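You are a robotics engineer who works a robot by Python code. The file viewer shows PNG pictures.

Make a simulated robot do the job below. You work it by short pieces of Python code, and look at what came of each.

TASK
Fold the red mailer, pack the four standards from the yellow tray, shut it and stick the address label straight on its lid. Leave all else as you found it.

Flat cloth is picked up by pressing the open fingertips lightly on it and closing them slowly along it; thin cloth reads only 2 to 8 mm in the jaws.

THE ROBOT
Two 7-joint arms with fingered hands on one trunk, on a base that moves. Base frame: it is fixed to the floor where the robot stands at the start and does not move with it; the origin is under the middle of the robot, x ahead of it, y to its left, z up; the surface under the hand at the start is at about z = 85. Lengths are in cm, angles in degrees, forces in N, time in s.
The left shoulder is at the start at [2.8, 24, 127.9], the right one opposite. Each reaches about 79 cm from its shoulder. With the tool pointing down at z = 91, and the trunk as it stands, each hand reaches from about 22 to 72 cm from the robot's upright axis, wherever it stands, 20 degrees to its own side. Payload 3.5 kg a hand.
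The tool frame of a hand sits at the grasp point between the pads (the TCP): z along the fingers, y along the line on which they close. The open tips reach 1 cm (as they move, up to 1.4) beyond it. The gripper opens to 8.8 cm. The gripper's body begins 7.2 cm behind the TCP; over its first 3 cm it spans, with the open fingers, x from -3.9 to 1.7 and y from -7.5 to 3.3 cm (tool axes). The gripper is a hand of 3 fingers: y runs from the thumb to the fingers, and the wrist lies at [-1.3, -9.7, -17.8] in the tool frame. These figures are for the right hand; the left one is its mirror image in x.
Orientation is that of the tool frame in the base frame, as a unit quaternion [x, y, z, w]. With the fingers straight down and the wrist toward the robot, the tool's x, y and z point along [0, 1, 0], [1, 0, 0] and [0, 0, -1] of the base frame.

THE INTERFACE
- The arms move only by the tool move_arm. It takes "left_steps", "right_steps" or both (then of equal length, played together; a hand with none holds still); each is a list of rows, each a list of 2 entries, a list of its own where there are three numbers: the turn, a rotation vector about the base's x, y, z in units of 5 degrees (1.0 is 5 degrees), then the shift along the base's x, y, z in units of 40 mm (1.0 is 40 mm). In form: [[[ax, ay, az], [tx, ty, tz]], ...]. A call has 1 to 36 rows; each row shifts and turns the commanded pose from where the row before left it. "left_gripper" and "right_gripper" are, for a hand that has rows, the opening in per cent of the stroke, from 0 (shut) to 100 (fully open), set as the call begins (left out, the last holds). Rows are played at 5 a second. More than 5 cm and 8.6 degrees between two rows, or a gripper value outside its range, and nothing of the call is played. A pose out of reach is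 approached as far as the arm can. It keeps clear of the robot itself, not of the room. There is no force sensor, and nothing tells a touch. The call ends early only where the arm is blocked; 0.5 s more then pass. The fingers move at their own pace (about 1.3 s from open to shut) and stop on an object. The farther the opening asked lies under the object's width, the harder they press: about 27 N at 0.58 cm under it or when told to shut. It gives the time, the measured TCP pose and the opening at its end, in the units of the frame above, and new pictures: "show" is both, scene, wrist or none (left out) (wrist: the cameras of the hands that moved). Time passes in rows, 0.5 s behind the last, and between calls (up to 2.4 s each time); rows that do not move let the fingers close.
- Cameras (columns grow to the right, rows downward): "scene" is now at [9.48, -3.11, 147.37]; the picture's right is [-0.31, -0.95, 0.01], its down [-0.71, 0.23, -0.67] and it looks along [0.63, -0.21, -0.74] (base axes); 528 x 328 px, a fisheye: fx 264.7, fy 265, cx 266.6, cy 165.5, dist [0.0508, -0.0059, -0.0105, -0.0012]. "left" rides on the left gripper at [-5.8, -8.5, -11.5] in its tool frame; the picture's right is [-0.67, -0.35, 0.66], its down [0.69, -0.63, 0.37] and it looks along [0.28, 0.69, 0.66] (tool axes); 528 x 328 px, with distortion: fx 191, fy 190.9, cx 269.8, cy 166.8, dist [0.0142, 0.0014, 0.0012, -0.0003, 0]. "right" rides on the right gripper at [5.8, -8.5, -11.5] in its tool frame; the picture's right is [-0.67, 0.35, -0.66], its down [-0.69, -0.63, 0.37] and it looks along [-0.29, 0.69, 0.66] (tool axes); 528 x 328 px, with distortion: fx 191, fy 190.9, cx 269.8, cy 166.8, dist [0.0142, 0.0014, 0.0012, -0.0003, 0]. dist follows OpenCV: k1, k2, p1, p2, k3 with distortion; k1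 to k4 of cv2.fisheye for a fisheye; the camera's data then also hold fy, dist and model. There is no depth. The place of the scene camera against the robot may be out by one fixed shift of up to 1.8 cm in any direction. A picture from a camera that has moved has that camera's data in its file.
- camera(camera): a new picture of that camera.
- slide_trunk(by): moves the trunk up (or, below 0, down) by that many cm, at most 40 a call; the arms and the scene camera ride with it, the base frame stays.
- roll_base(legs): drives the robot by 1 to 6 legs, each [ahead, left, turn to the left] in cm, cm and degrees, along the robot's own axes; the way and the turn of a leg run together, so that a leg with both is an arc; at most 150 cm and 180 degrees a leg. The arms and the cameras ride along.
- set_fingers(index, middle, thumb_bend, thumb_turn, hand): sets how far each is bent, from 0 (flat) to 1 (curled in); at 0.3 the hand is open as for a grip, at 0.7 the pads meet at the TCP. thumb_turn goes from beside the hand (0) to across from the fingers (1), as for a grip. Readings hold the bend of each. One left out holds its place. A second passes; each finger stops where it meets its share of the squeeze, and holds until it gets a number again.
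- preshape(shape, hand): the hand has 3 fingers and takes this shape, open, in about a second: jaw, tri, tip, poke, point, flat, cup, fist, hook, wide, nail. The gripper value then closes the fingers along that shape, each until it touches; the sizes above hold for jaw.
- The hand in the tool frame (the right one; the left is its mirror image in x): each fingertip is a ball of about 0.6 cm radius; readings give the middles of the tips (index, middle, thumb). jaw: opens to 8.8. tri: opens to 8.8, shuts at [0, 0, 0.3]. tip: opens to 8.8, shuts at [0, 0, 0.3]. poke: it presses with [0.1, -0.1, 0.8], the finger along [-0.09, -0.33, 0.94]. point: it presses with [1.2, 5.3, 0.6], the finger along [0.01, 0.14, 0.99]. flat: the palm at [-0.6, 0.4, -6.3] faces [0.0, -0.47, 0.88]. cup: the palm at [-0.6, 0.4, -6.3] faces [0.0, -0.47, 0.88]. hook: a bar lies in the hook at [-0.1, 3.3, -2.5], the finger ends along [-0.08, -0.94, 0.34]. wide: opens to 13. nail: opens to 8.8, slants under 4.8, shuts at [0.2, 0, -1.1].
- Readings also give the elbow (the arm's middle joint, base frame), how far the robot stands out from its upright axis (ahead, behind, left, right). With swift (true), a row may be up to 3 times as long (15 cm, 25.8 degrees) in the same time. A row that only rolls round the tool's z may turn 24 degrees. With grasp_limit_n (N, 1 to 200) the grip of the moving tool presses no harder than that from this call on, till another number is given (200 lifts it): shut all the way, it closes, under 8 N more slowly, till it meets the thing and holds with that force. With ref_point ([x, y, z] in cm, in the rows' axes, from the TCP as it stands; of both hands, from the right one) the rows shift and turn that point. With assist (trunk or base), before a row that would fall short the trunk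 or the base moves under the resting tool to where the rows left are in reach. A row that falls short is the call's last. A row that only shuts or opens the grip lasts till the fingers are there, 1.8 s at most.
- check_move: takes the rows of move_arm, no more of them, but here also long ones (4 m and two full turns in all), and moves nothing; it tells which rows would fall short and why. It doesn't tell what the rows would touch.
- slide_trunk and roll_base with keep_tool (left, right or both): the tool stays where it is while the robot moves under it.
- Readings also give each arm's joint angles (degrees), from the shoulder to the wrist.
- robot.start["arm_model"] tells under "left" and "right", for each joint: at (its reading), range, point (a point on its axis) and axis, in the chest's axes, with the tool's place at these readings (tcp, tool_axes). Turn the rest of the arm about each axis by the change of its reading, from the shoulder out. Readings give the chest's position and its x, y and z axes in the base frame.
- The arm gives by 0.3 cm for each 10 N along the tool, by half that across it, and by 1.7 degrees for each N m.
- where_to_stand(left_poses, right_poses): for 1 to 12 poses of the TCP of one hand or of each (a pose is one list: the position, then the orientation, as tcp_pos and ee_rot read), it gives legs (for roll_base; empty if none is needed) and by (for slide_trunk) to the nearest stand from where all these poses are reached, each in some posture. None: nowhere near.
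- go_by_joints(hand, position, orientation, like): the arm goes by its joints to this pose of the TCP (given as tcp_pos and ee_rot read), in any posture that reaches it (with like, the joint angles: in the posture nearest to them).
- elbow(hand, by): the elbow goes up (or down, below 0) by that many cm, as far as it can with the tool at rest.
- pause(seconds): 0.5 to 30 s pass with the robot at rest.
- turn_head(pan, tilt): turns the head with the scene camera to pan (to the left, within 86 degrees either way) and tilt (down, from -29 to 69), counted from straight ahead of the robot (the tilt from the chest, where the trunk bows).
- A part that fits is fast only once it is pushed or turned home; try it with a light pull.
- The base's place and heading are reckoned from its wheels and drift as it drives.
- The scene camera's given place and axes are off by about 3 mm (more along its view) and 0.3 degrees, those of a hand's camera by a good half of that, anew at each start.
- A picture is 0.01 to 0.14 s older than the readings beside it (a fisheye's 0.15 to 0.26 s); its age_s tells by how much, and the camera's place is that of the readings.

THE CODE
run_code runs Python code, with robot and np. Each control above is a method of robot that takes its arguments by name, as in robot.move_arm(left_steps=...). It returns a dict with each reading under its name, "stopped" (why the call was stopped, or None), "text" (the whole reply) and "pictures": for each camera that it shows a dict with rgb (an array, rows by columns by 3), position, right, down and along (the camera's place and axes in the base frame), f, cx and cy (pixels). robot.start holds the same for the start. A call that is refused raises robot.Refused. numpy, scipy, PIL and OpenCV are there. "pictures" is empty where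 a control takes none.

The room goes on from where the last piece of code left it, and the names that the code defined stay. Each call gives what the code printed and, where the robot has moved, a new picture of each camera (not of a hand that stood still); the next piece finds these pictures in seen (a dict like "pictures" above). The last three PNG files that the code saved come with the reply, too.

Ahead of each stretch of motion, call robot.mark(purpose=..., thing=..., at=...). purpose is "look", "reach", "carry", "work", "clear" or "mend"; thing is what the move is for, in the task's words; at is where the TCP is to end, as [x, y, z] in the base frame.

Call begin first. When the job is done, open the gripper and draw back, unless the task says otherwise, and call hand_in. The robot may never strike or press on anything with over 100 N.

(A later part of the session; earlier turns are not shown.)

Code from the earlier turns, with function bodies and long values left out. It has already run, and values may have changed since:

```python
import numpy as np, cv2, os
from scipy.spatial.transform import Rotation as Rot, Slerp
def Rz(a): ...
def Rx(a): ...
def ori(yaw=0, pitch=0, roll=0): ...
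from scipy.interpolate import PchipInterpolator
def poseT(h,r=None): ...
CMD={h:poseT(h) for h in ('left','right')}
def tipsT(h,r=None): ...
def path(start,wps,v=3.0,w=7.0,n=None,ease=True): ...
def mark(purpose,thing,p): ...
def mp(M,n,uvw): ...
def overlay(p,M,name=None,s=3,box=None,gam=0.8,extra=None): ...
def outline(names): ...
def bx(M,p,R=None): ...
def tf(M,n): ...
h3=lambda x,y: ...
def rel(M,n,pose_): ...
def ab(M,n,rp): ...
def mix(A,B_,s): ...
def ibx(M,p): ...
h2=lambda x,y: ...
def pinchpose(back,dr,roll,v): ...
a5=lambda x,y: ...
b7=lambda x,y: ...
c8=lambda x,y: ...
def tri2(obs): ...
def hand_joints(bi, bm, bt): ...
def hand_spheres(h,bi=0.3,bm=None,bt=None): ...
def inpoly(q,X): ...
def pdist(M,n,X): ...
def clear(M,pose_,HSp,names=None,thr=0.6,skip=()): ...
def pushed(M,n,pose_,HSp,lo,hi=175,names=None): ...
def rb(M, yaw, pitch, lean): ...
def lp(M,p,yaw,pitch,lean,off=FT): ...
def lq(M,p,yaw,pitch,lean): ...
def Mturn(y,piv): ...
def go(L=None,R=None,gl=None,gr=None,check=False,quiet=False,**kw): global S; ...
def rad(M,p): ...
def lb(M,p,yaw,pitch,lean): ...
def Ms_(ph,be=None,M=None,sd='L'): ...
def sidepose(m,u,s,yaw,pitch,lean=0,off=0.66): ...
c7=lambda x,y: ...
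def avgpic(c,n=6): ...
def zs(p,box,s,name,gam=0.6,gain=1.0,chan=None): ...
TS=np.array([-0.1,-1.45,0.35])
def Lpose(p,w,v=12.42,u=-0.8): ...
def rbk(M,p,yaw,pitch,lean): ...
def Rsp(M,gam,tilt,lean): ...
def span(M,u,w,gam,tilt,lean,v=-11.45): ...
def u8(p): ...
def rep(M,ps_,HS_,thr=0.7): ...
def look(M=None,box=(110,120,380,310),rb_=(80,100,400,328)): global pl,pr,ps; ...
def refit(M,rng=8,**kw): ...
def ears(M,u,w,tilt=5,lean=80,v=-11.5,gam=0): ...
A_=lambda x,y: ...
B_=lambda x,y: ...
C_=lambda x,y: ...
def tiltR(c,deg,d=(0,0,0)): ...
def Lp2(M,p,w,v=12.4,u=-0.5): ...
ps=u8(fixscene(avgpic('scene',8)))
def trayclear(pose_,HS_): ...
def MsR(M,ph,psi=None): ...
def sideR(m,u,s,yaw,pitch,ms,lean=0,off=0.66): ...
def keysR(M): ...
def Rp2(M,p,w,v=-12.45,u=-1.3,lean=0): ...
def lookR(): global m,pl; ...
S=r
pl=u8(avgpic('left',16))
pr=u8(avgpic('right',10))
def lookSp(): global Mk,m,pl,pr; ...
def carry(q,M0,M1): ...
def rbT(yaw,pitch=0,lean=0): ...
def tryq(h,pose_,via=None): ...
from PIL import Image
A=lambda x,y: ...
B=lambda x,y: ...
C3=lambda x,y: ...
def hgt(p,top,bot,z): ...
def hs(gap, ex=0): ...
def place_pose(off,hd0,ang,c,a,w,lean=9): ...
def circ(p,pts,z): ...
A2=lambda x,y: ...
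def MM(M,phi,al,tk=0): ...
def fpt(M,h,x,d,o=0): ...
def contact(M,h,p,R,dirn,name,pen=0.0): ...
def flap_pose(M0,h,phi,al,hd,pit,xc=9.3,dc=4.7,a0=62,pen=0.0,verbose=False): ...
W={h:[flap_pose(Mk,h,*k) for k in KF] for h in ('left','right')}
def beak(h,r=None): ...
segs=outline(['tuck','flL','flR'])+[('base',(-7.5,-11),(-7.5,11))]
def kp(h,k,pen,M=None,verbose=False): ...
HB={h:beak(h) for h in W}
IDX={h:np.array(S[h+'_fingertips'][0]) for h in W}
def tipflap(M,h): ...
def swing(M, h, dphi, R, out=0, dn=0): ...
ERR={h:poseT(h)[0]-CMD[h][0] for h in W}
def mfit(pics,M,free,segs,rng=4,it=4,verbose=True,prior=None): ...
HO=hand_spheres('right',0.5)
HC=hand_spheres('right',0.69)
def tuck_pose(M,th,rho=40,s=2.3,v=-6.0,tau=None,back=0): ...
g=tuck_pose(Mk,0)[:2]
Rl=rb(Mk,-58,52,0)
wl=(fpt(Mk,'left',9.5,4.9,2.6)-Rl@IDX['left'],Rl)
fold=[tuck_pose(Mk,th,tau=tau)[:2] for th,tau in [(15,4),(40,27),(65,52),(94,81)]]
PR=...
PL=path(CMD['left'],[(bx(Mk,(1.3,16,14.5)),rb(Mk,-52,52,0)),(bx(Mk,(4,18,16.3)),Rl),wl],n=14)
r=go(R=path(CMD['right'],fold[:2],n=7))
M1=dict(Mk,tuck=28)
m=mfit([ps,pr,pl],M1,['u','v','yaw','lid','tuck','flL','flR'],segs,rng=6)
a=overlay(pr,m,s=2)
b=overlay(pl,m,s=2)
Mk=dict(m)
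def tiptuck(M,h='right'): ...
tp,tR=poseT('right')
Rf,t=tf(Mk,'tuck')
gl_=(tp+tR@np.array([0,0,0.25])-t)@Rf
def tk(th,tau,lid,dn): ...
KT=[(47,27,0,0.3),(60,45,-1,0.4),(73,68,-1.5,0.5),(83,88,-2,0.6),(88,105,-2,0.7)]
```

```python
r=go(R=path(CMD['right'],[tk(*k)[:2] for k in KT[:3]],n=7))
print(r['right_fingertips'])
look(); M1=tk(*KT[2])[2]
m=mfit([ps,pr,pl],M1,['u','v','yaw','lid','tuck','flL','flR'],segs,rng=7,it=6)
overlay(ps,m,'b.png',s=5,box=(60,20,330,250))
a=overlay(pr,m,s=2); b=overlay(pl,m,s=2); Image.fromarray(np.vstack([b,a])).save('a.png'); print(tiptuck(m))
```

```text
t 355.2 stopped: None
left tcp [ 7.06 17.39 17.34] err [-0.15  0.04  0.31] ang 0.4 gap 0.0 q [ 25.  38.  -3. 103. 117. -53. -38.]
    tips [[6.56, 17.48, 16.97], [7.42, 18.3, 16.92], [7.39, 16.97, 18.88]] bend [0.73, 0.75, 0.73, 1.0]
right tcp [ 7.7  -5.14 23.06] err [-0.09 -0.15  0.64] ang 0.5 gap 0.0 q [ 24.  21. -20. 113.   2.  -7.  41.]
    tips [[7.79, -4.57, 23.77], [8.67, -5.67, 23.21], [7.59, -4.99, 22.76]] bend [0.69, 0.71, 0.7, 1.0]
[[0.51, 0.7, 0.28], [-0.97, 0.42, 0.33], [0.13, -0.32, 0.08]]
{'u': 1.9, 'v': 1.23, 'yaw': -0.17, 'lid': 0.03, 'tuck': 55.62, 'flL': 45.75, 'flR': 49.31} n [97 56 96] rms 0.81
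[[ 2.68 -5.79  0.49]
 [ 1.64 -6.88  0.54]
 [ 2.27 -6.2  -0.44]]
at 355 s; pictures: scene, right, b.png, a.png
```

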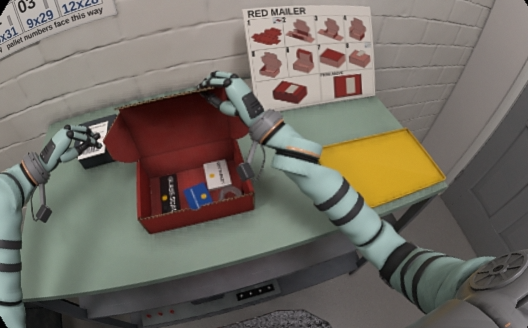

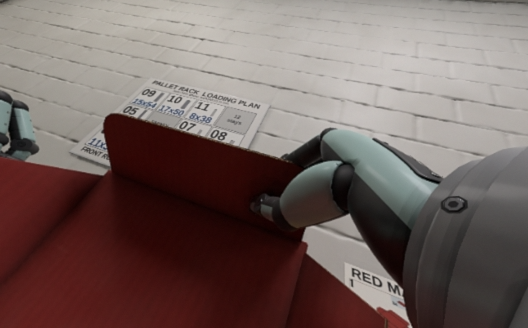

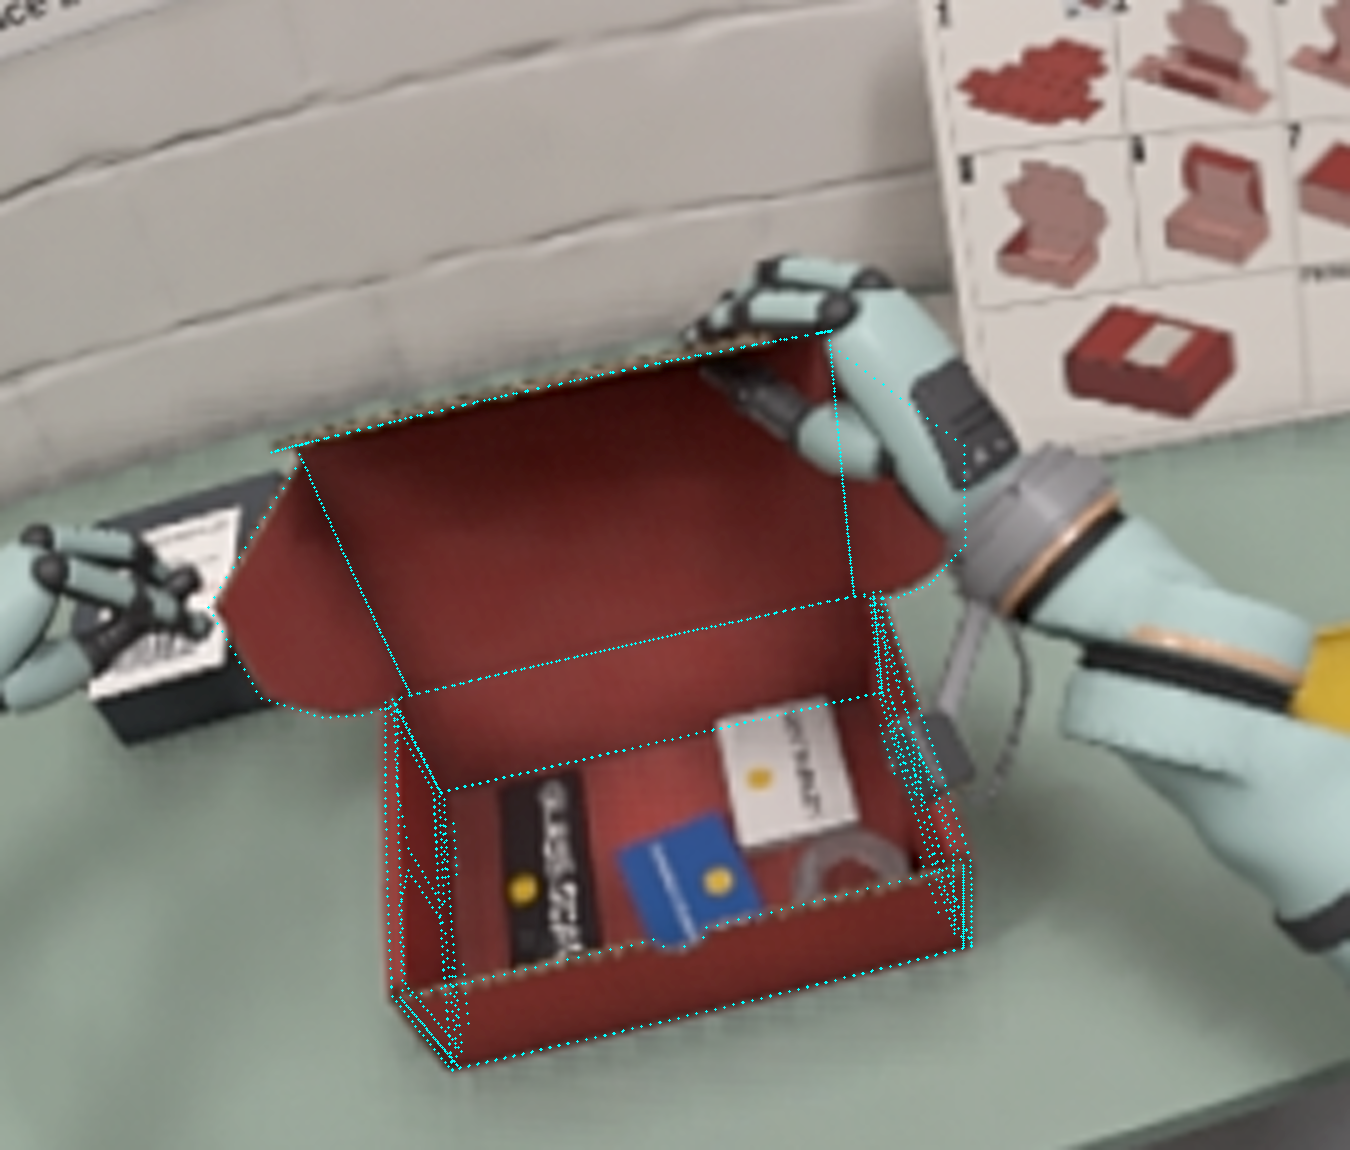

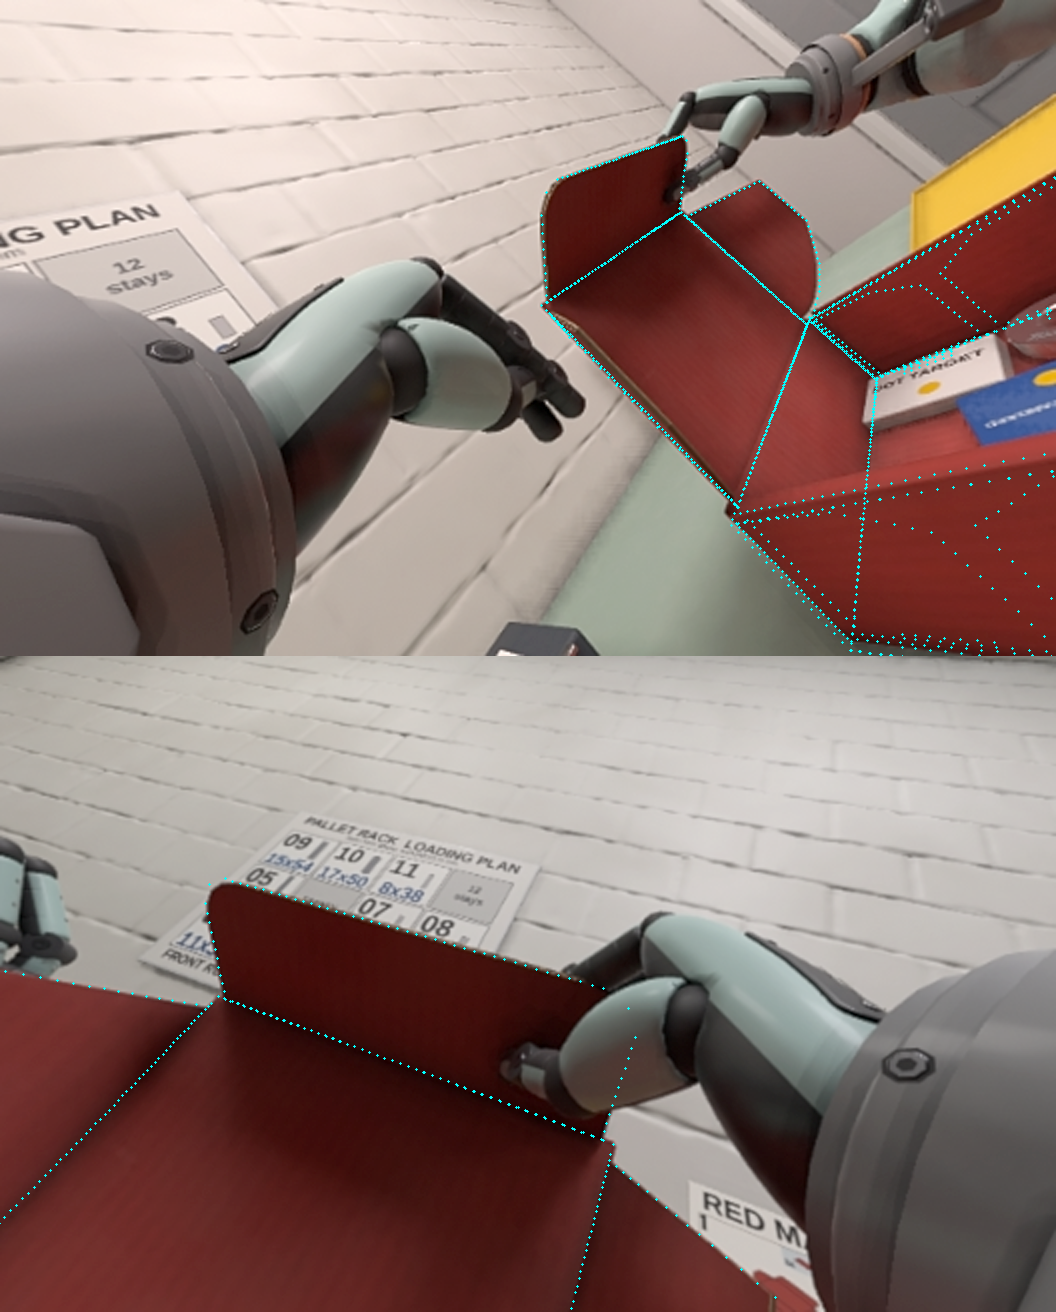

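```python
KT2=[(84,88,-2,0.6),(93,108,-2,0.7)]
for k in KT2:
    p,R,Mt=tk(*k); print(clear(dict(m,tuck=k[1]-8),(p+[0,0,0.5],R),HC,thr=2.5,skip=('tuck','lid')))
r=go(R=path(CMD['right'],[tk(*k)[:2] for k in KT2],n=6))
print(r['right_fingertips'])
look(); M1=dict(m,tuck=97)
m=mfit([ps,pr,pl],M1,['u','v','yaw','lid','tuck'],segs,rng=7,it=6)
overlay(ps,m,'b.png',s=5,box=(60,20,330,250))
a=overlay(pr,m,s=2); b=overlay(pl,m,s=2); Image.fromarray(np.vstack([b,a])).save('a.png'); print(tiptuck(m))
```

```text
[]
['front/cam 1.91', 'efR/wrist 2.24', 'sideR/wrist 1.79', 'spR/wrist 1.83', 'inR/cam 2.15', 'flR/palm 2.26']
t 358.6 stopped: None
left tcp [ 7.23 17.55 17.32] err [0.02 0.21 0.29] ang 0.4 gap 0.0 q [ 25.  38.  -3. 103. 117. -53. -38.]
    tips [[7.0, 17.02, 17.18], [7.75, 18.42, 16.87], [7.58, 17.17, 18.68]] bend [0.71, 0.75, 0.72, 1.0]
right tcp [ 7.39 -4.89 21.3 ] err [-0.21  0.1   0.7 ] ang 0.9 gap 0.0 q [ 22.  15. -18.  99. -13.  30.  23.]
    tips [[7.28, -4.32, 21.8], [8.16, -5.36, 21.8], [7.53, -4.91, 20.91]] bend [0.71, 0.7, 0.7, 1.0]
[[0.49, 0.5, 0.32], [-0.87, 0.45, 0.31], [-0.09, -0.4, 0.08]]
{'u': 1.89, 'v': 1.13, 'yaw': -0.06, 'lid': -1.82, 'tuck': 98.67} n [88 53 71] rms 0.99
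[[ 2.88 -5.44  0.3 ]
 [ 2.   -6.48  0.21]
 [ 2.72 -6.03 -0.61]]
at 359 s; pictures: scene, right, b.png, a.png
```

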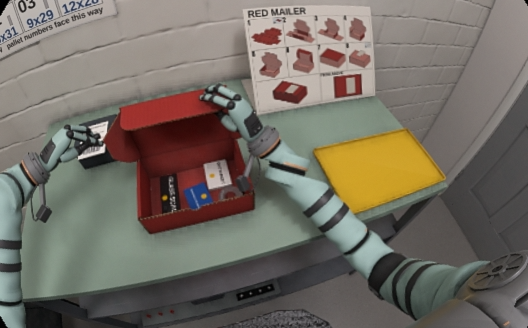

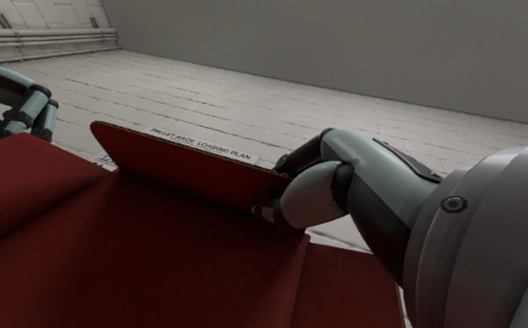

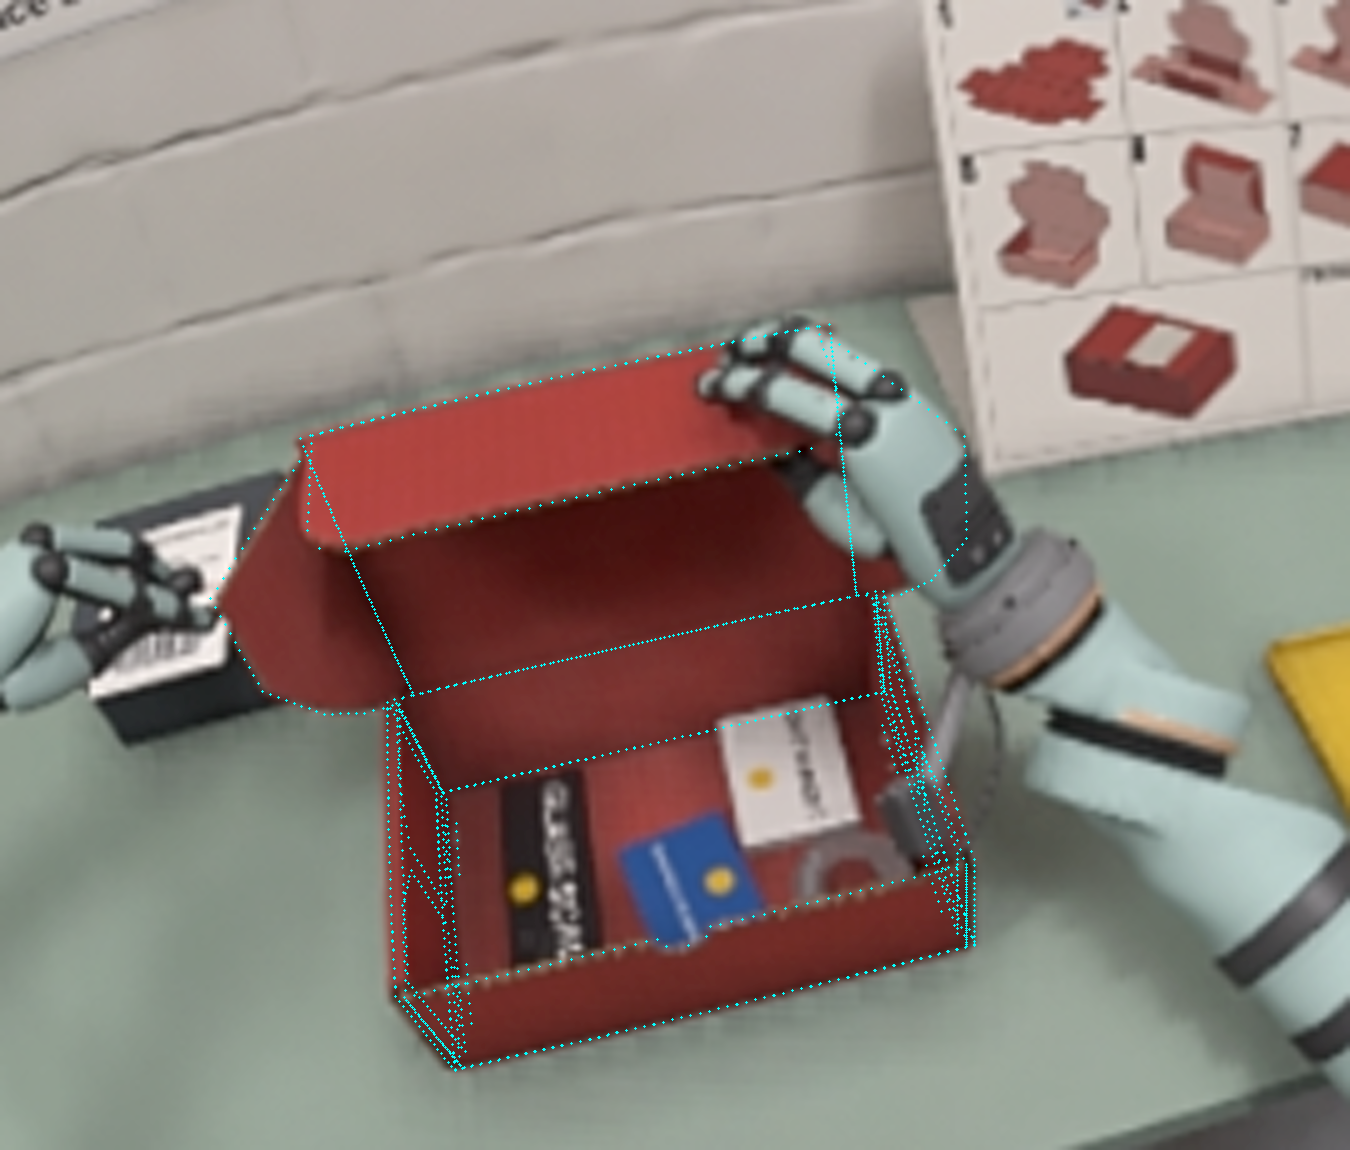

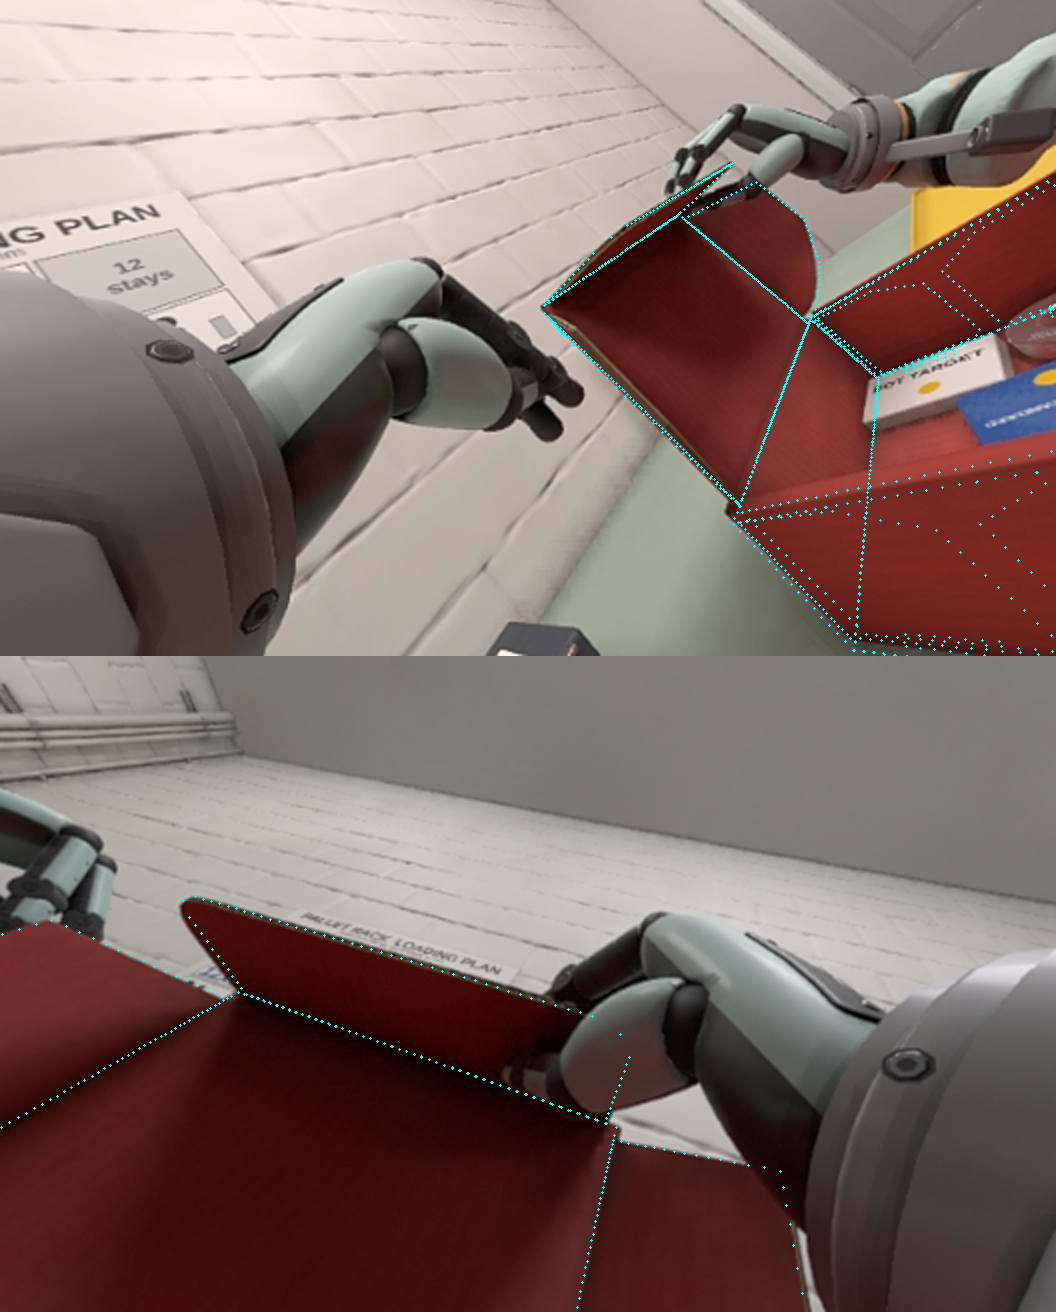

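```python
Mk=dict(m,flL=47,flR=47); 
def lidpt(M,x,n,v): return mp(M,'lid',(14.6+x,v,n))
def Qpose(M,phi,tau,out=0,lift=0,gap=7.3,tilt=35,rho=80,smid=1.0,rel=0,al=93):
    Mq=dict(M,lid=phi+90-M['back'],tuck=tau,flL=al,flR=al)
    R=Rz(M['yaw'])@ori(0,phi+tau+rel,rho)@Rx(TS*tilt)
    yy=gap/2+0.62
    fm=np.array([-0.2,yy,0.25]); th=np.array([0,-yy,0.2])
    p=mp(Mq,'tuck',(29.15+smid,0,-(0.71+lift)))-R@fm
    vth=ibx(M,p+R@th)[1]; want=ibx(M,fpt(Mq,'right',9.5,3.8,0.72))[1]
    p=p+Rz(M['yaw'])@np.array([0,want-vth-out,0])
    return p,R,Mq
TS=1
if (Qpose(Mk,0,52)[1][:,1])[1]<0: TS=-1
HQ=hs(7.3)
via=[tk(66,55,-3,0.2)[:2],(bx(Mk,(1,-14,23)),Rz(0)@ori(0,60,55)@Rx(TS*15)),Qpose(Mk,-5,52,out=6,lift=1)[:2]]
for phi in (-5,10,25,40,52):
    p,R,Mq=Qpose(Mk,phi,52); Rf,t=tf(Mq,'flR'); L=(p+R@np.array([0,-4.27,0.2])-t)@Rf
    print(phi,ibx(Mk,p).round(1),'thumb x,d',(L[0]-14.6).round(1),(abs(L[1])-10.4).round(1),clear(Mq,(p,R),HQ,thr=1.5),tryq('right',(p,R),via=via)); via.append((p,R))
print(R.round(2))
```

```text
-5 [ 5.9 -8.7 21. ] thumb x,d 10.9 5.4 ['lid/middleD 0.15', 'tuck/middleD -0.01', 'flR/thumbD 0.10'] (array([ 78.,  60., -81.,  81.,  -3.,  52., 100.]), 0.0, array([-16., -42.,  32.]), array([  8., -28.,  24.]))
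10 [ 2.4 -8.7 20. ] thumb x,d 10.9 5.4 ['lid/middleD 0.15', 'tuck/middleD -0.01', 'flR/thumbD 0.10'] (array([ 69.,  65., -73.,  94.,  -2.,  44.,  86.]), 0.0, array([-19., -45.,  31.]), array([  3., -28.,  23.]))
25 [-0.8 -8.7 18.3] thumb x,d 10.9 5.4 ['lid/middleD 0.15', 'tuck/middleD -0.01', 'flR/thumbD 0.10'] (array([ 59.,  67., -65., 102.,  -3.,  39.,  70.]), 0.0, array([-21., -46.,  28.]), array([ -1., -28.,  21.]))
40 [-3.3 -8.7 15.7] thumb x,d 10.9 5.4 ['lid/middleD 0.15', 'tuck/middleD -0.01', 'flR/thumbD 0.10'] (array([ 48.,  66., -58., 107.,  -6.,  38.,  53.]), 0.0, array([-24., -47.,  25.]), array([ -4., -28.,  18.]))
52 [-4.8 -8.7 13.3] thumb x,d 10.9 5.4 ['lid/middleD 0.15', 'tuck/middleD -0.01', 'flR/thumbD 0.10'] (array([ 40.,  63., -54., 108., -10.,  40.,  39.]), 0.0, array([-25., -47.,  22.]), array([ -6., -28.,  15.]))
[[-0.96 -0.1   0.28]
 [ 0.17  0.56  0.81]
 [-0.24  0.82 -0.52]]
at 359 s; pictures: none, as the robot has not moved
```

```python
QK=dict(rel=14,smid=0.6)
def qinfo(M,p,R,Mq,yy=4.27):
    Rf,t=tf(Mq,'flR'); L=(p+R@np.array([0,-yy,0.2])-t)@Rf
    return 'thumb x,d,o %.1f %.1f %.1f'%(L[0]-14.6,abs(L[1])-10.4,-L[2])
for phi in (-5,52):
    p,R,Mq=Qpose(Mk,phi,52,**QK); print(ibx(Mk,p).round(1),qinfo(Mk,p,R,Mq),clear(Mq,(p,R),HQ,thr=1.5))
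un=[tk(80,80,-2,0.4)[:2],tk(66,55,-3,0.15)[:2]]
Mr=dict(Mk,lid=-4,tuck=52)
preQ=Qpose(Mk,-5,52,out=6.3,lift=1.0,**QK)[:2]; print(ibx(Mk,preQ[0]),qinfo(Mk,*preQ,Mr))
p0,R0=un[-1]
wps=[(p0-R0[:,2]*4.5+[0,0,0.5],R0),(bx(Mk,(2.6,-13.5,24.0)),Rz(0)@ori(0,64,58)@Rx(TS*15)),(preQ[0]+[-1.8,-0.8,0.6],preQ[1]),preQ]
PR=path(un[-1],wps,v=2.2,w=7)
for i,q in enumerate(PR): print(i,ibx(Mk,q[0]).round(1),clear(Mr,q,hs(min(7.3,1.0+1.5*i)),thr=1.0))
go(R=path(CMD['right'],un,n=5)+PR,check=True);
```

```text
[ 6.7 -8.7 20.1] thumb x,d,o 9.5 3.8 0.7 ['lid/middleD 0.19', 'tuck/indexD -0.16', 'flR/thumbD 0.02']
[-3.6 -8.7 13.5] thumb x,d,o 9.5 3.8 0.7 ['lid/middleD 0.19', 'tuck/indexD -0.16', 'flR/thumbD 0.02']
[  7.4  -14.97  20.81] thumb x,d,o 10.3 7.0 2.8
0 [ 5.8 -7.  24. ] ['tuck/indexM -0.40']
1 [ 4.8 -7.8 24.7] ['tuck/indexM 0.09']
2 [ 3.9 -8.8 25.1] ['tuck/indexD 0.86']
3 [  3.4 -10.   25.1] []
4 [  2.9 -11.4  24.8] []
5 [  2.7 -12.8  24.3] []
6 [  2.6 -13.8  23.8] []
7 [  3.1 -14.6  23.2] []
8 [  3.8 -15.2  22.6] []
9 [  4.6 -15.6  22. ] []
10 [  5.3 -15.8  21.6] []
11 [  6.2 -15.6  21.2] []
12 [  7.4 -15.   20.8] []
right 18 rows; max step 1.5 cm 7.8 deg
every row is in reach
right fingertips at the last pose, as now bent (base frame): [[57.7, -47.5, 106.4], [58.8, -48.0, 105.7], [57.5, -48.2, 105.5]]
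at 361 s; pictures: scene
```

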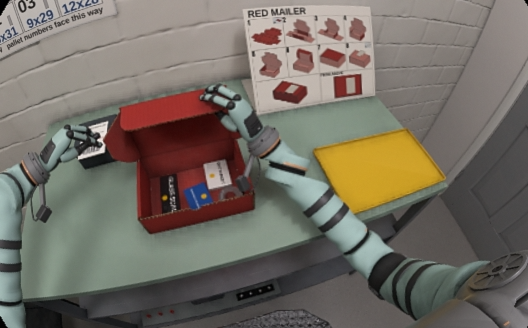

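```python
preQ=Qpose(Mk,-5,52,out=5.2,lift=1.0,**QK)[:2]
wps=[(p0-R0[:,2]*4.5+[0,0,0.5],R0),(bx(Mk,(2.6,-13.0,24.0)),Rz(0)@ori(0,64,58)@Rx(TS*15)),(preQ[0]+[-1.8,-1.2,0.6],preQ[1]),preQ]
PR=path(un[-1],wps,v=2.2,w=7)
print([clear(Mr,q,HQ,thr=0.9) for q in PR])
r=go(R=path(CMD['right'],un,n=5),quiet=True); print(poseT('right')[0]-CMD['right'][0])
mark('reach','right side flap and lid of the mailer',preQ[0])
r=go(R=[CMD['right']]*2+PR,gr=56)
print(r['right_fingertips'])
look()
m=mfit([ps,pr,pl],Mr,['u','v','yaw','lid','tuck','flL','flR'],segs,rng=7,it=6)
overlay(ps,m,'b.png',s=5,box=(60,20,330,250))
a=overlay(pr,m,s=2); b=overlay(pl,m,s=2); Image.fromarray(np.vstack([b,a])).save('a.png'); print(tiptuck(m))
```

```text
[[], [], [], [], [], [], [], [], [], [], [], [], []]
[ 0.06 -0.19  0.21]
t 369.5 stopped: None
left tcp [ 7.11 17.28 17.33] err [-0.1  -0.07  0.3 ] ang 0.5 gap 0.0 q [ 25.  38.  -3. 103. 117. -53. -38.]
    tips [[6.63, 17.1, 17.07], [7.63, 18.15, 17.01], [7.42, 16.82, 18.57]] bend [0.72, 0.75, 0.71, 1.0]
right tcp [  9.28 -13.05  21.13] err [-0.   -0.3   0.32] ang 0.3 gap 7.35 q [ 77.  64. -82.  78.  -3.  61.  83.]
    tips [[10.88, -10.3, 23.95], [12.09, -10.64, 23.24], [7.14, -15.28, 18.07]] bend [0.37, 0.37, 0.36, 0.98]
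[[0.46, 4.21, 0.36], [-0.98, 4.14, 0.3], [-0.03, -4.34, 0.27]]
{'u': 2.02, 'v': 1.13, 'yaw': -0.34, 'lid': -3.98, 'tuck': 55.83, 'flL': 46.36, 'flR': 49.66} n [113  76  96] rms 0.64
[[  1.3  -11.38   1.76]
 [ -0.09 -11.71   1.97]
 [  0.48 -16.38  -5.15]]
at 370 s; pictures: scene, right, b.png, a.png
```

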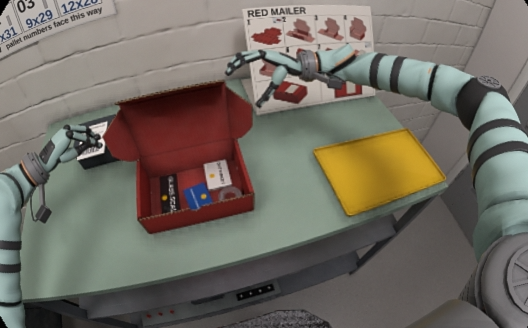

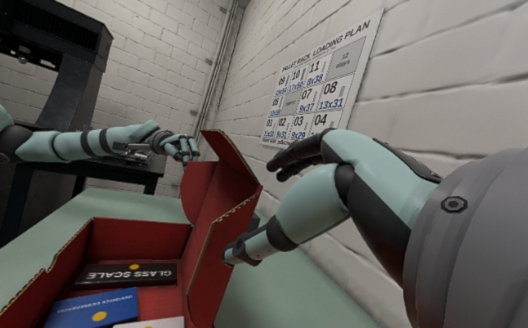

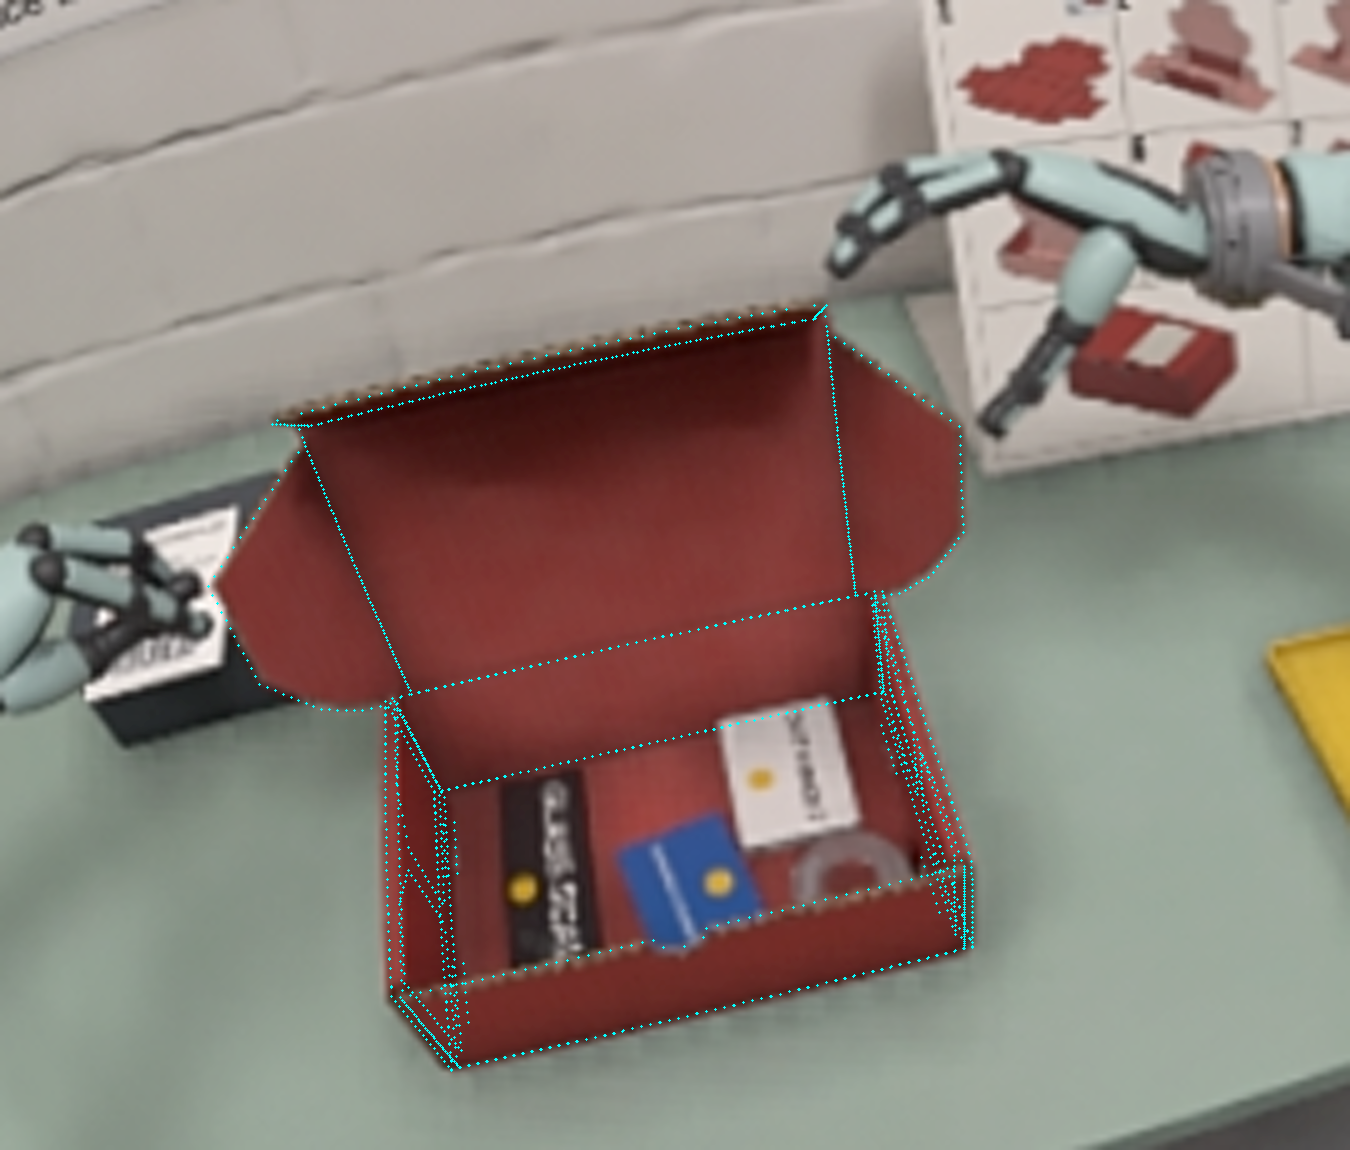

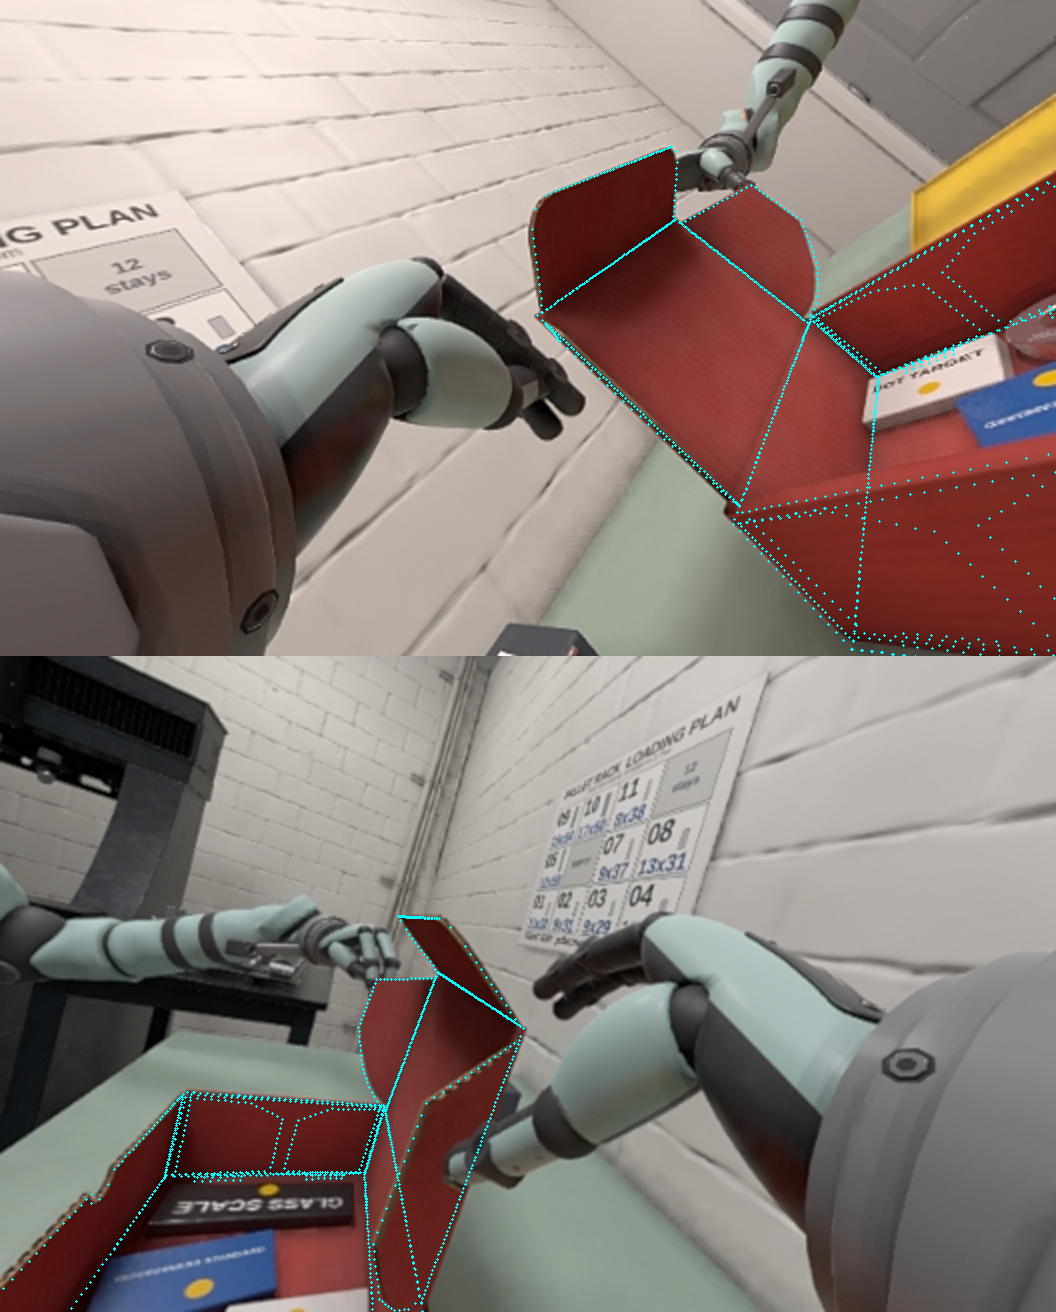

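```python
Mk=dict(m); ph0=Mk['lid']+Mk['back']-90
HB['left']=beak('left'); IDX['left']=np.array(S['left_fingertips'][0])
ERR={h:poseT(h)[0]-CMD[h][0] for h in W}; ERR['right']=np.array([-0.05,-0.2,0.25])
def QR(phi,lift,out=0):
    p,R,Mq=Qpose(Mk,phi,56,out=out,lift=lift,rel=10,smid=0.6); return p-ERR['right'],R
def LB(phi,al,hd=58,pt=52,x=9.4,d=3.7,pen=0.0):
    M=MM(Mk,phi,al); R=rb(Mk,-hd,pt,0); p=fpt(M,'left',x,d,0.71)-R@IDX['left']; n=fpt(M,'left',x,d,1)-fpt(M,'left',x,d,0)
    p,s,nm=contact(M,'left',p,R,n,'flL',pen); return p-ERR['left'],R
wR=[QR(ph0,0.8,2.4),QR(ph0,0.3,0.3),QR(ph0+3,-0.35),QR(8,-0.45),QR(20,-0.55)]
wL=[LB(ph0,58,d=4.3),LB(ph0,89,d=3.7),LB(ph0+3,93),LB(8,93),LB(20,93,pt=50)]
def sync(starts,wps,ns):
    # same time for the same waypoint index, smooth in between
    s=np.r_[0,np.cumsum(ns)]; out=[]
    n=int(round(s[-1])); t=np.arange(1,n+1)/n; t=(t-0.25*np.sin(2*np.pi*t)/(2*np.pi))*s[-1]
    for st,w in zip(starts,wps):
        Wp=[st]+list(w); pp=PchipInterpolator(s,np.array([x[0] for x in Wp]))(t); RR=Slerp(s,Rot.from_matrix([x[1] for x in Wp]))(np.clip(t,0,s[-1])).as_matrix()
        out.append(list(zip(pp,RR)))
    return out
PL,PR=sync([CMD['left'],CMD['right']],[wL,wR],[3,3,2,3,3])
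for a,b in zip(PL,PR): print(ibx(Mk,a[0]).round(1),ibx(Mk,b[0]).round(1))
mark('work','swing the mailer lid down with its flaps held in',wR[-1][0])
r=go(L=PL,R=PR)
print(r['right_fingertips'])
look(); M1=dict(MM(Mk,20,93,58))
m=mfit([ps,pr,pl],M1,['u','v','yaw','lid','tuck'],outline(['tuck'])+[('base',(-7.5,-11),(-7.5,11))],rng=7,it=6)
overlay(ps,m,'b.png',s=5,box=(60,50,330,280))
a=overlay(pr,m,s=2); b=overlay(pl,m,s=2); Image.fromarray(np.vstack([b,a])).save('a.png'); print(tiptuck(m),tipflap(m,'right')[2],tipflap(m,'left'))
```

```text
[ 5.4 15.5 17. ] [  7.3 -13.   20.7]
[ 5.6 14.7 16.9] [  7.3 -12.2  20.6]
[ 5.7 13.9 16.9] [  7.2 -11.3  20.5]
[ 5.7 13.2 16.9] [  7.1 -10.5  20.4]
[ 5.6 12.4 16.9] [ 7.  -9.6 20.3]
[ 5.4 11.8 16.9] [ 6.9 -8.8 20.1]
[ 5.1 11.5 16.9] [ 6.4 -8.6 19.8]
[ 4.6 11.5 16.7] [ 5.6 -8.5 19.4]
[ 4.1 11.5 16.5] [ 4.8 -8.5 19.2]
[ 3.4 11.5 16.2] [ 4.  -8.5 19. ]
[ 2.9 11.5 15.8] [ 3.2 -8.5 18.7]
[ 2.4 11.5 15.5] [ 2.5 -8.5 18.4]
[ 1.9 11.5 15.1] [ 1.9 -8.5 18.1]
[ 1.4 11.6 14.8] [ 1.2 -8.5 17.7]
t 373.0 stopped: None
left tcp [ 3.49 12.63 15.07] err [-0.04 -0.04  0.29] ang 0.3 gap 0.0 q [ 21.  36.  -9. 112. 106. -48. -33.]
    tips [[3.2, 12.12, 14.92], [4.08, 13.41, 14.65], [3.93, 12.29, 16.08]] bend [0.71, 0.74, 0.7, 1.0]
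right tcp [ 3.12 -7.41 18.2 ] err [-0.1  -0.06  0.51] ang 0.3 gap 7.33 q [ 62.  65. -68.  99.   1.  41.  57.]
    tips [[3.24, -4.67, 21.55], [4.77, -5.01, 21.32], [2.48, -9.63, 14.52]] bend [0.36, 0.37, 0.36, 0.98]
[[0.6, 4.28, 0.28], [-0.98, 4.14, 0.3], [-0.03, -4.34, 0.27]]
{'u': 1.88, 'v': 1.24, 'yaw': -0.87, 'lid': 21.93, 'tuck': 56.62} n [83 43 46] rms 0.84
[[  1.06  -5.89   0.49]
 [ -0.49  -6.21   0.59]
 [  0.23 -10.86  -6.53]] [9.23 3.75 0.66] [[ 9.46  3.24  0.67]
 [ 8.9   2.47  1.93]
 [10.28  2.14  0.79]]
at 373 s; pictures: scene, right, left, b.png, a.png
```

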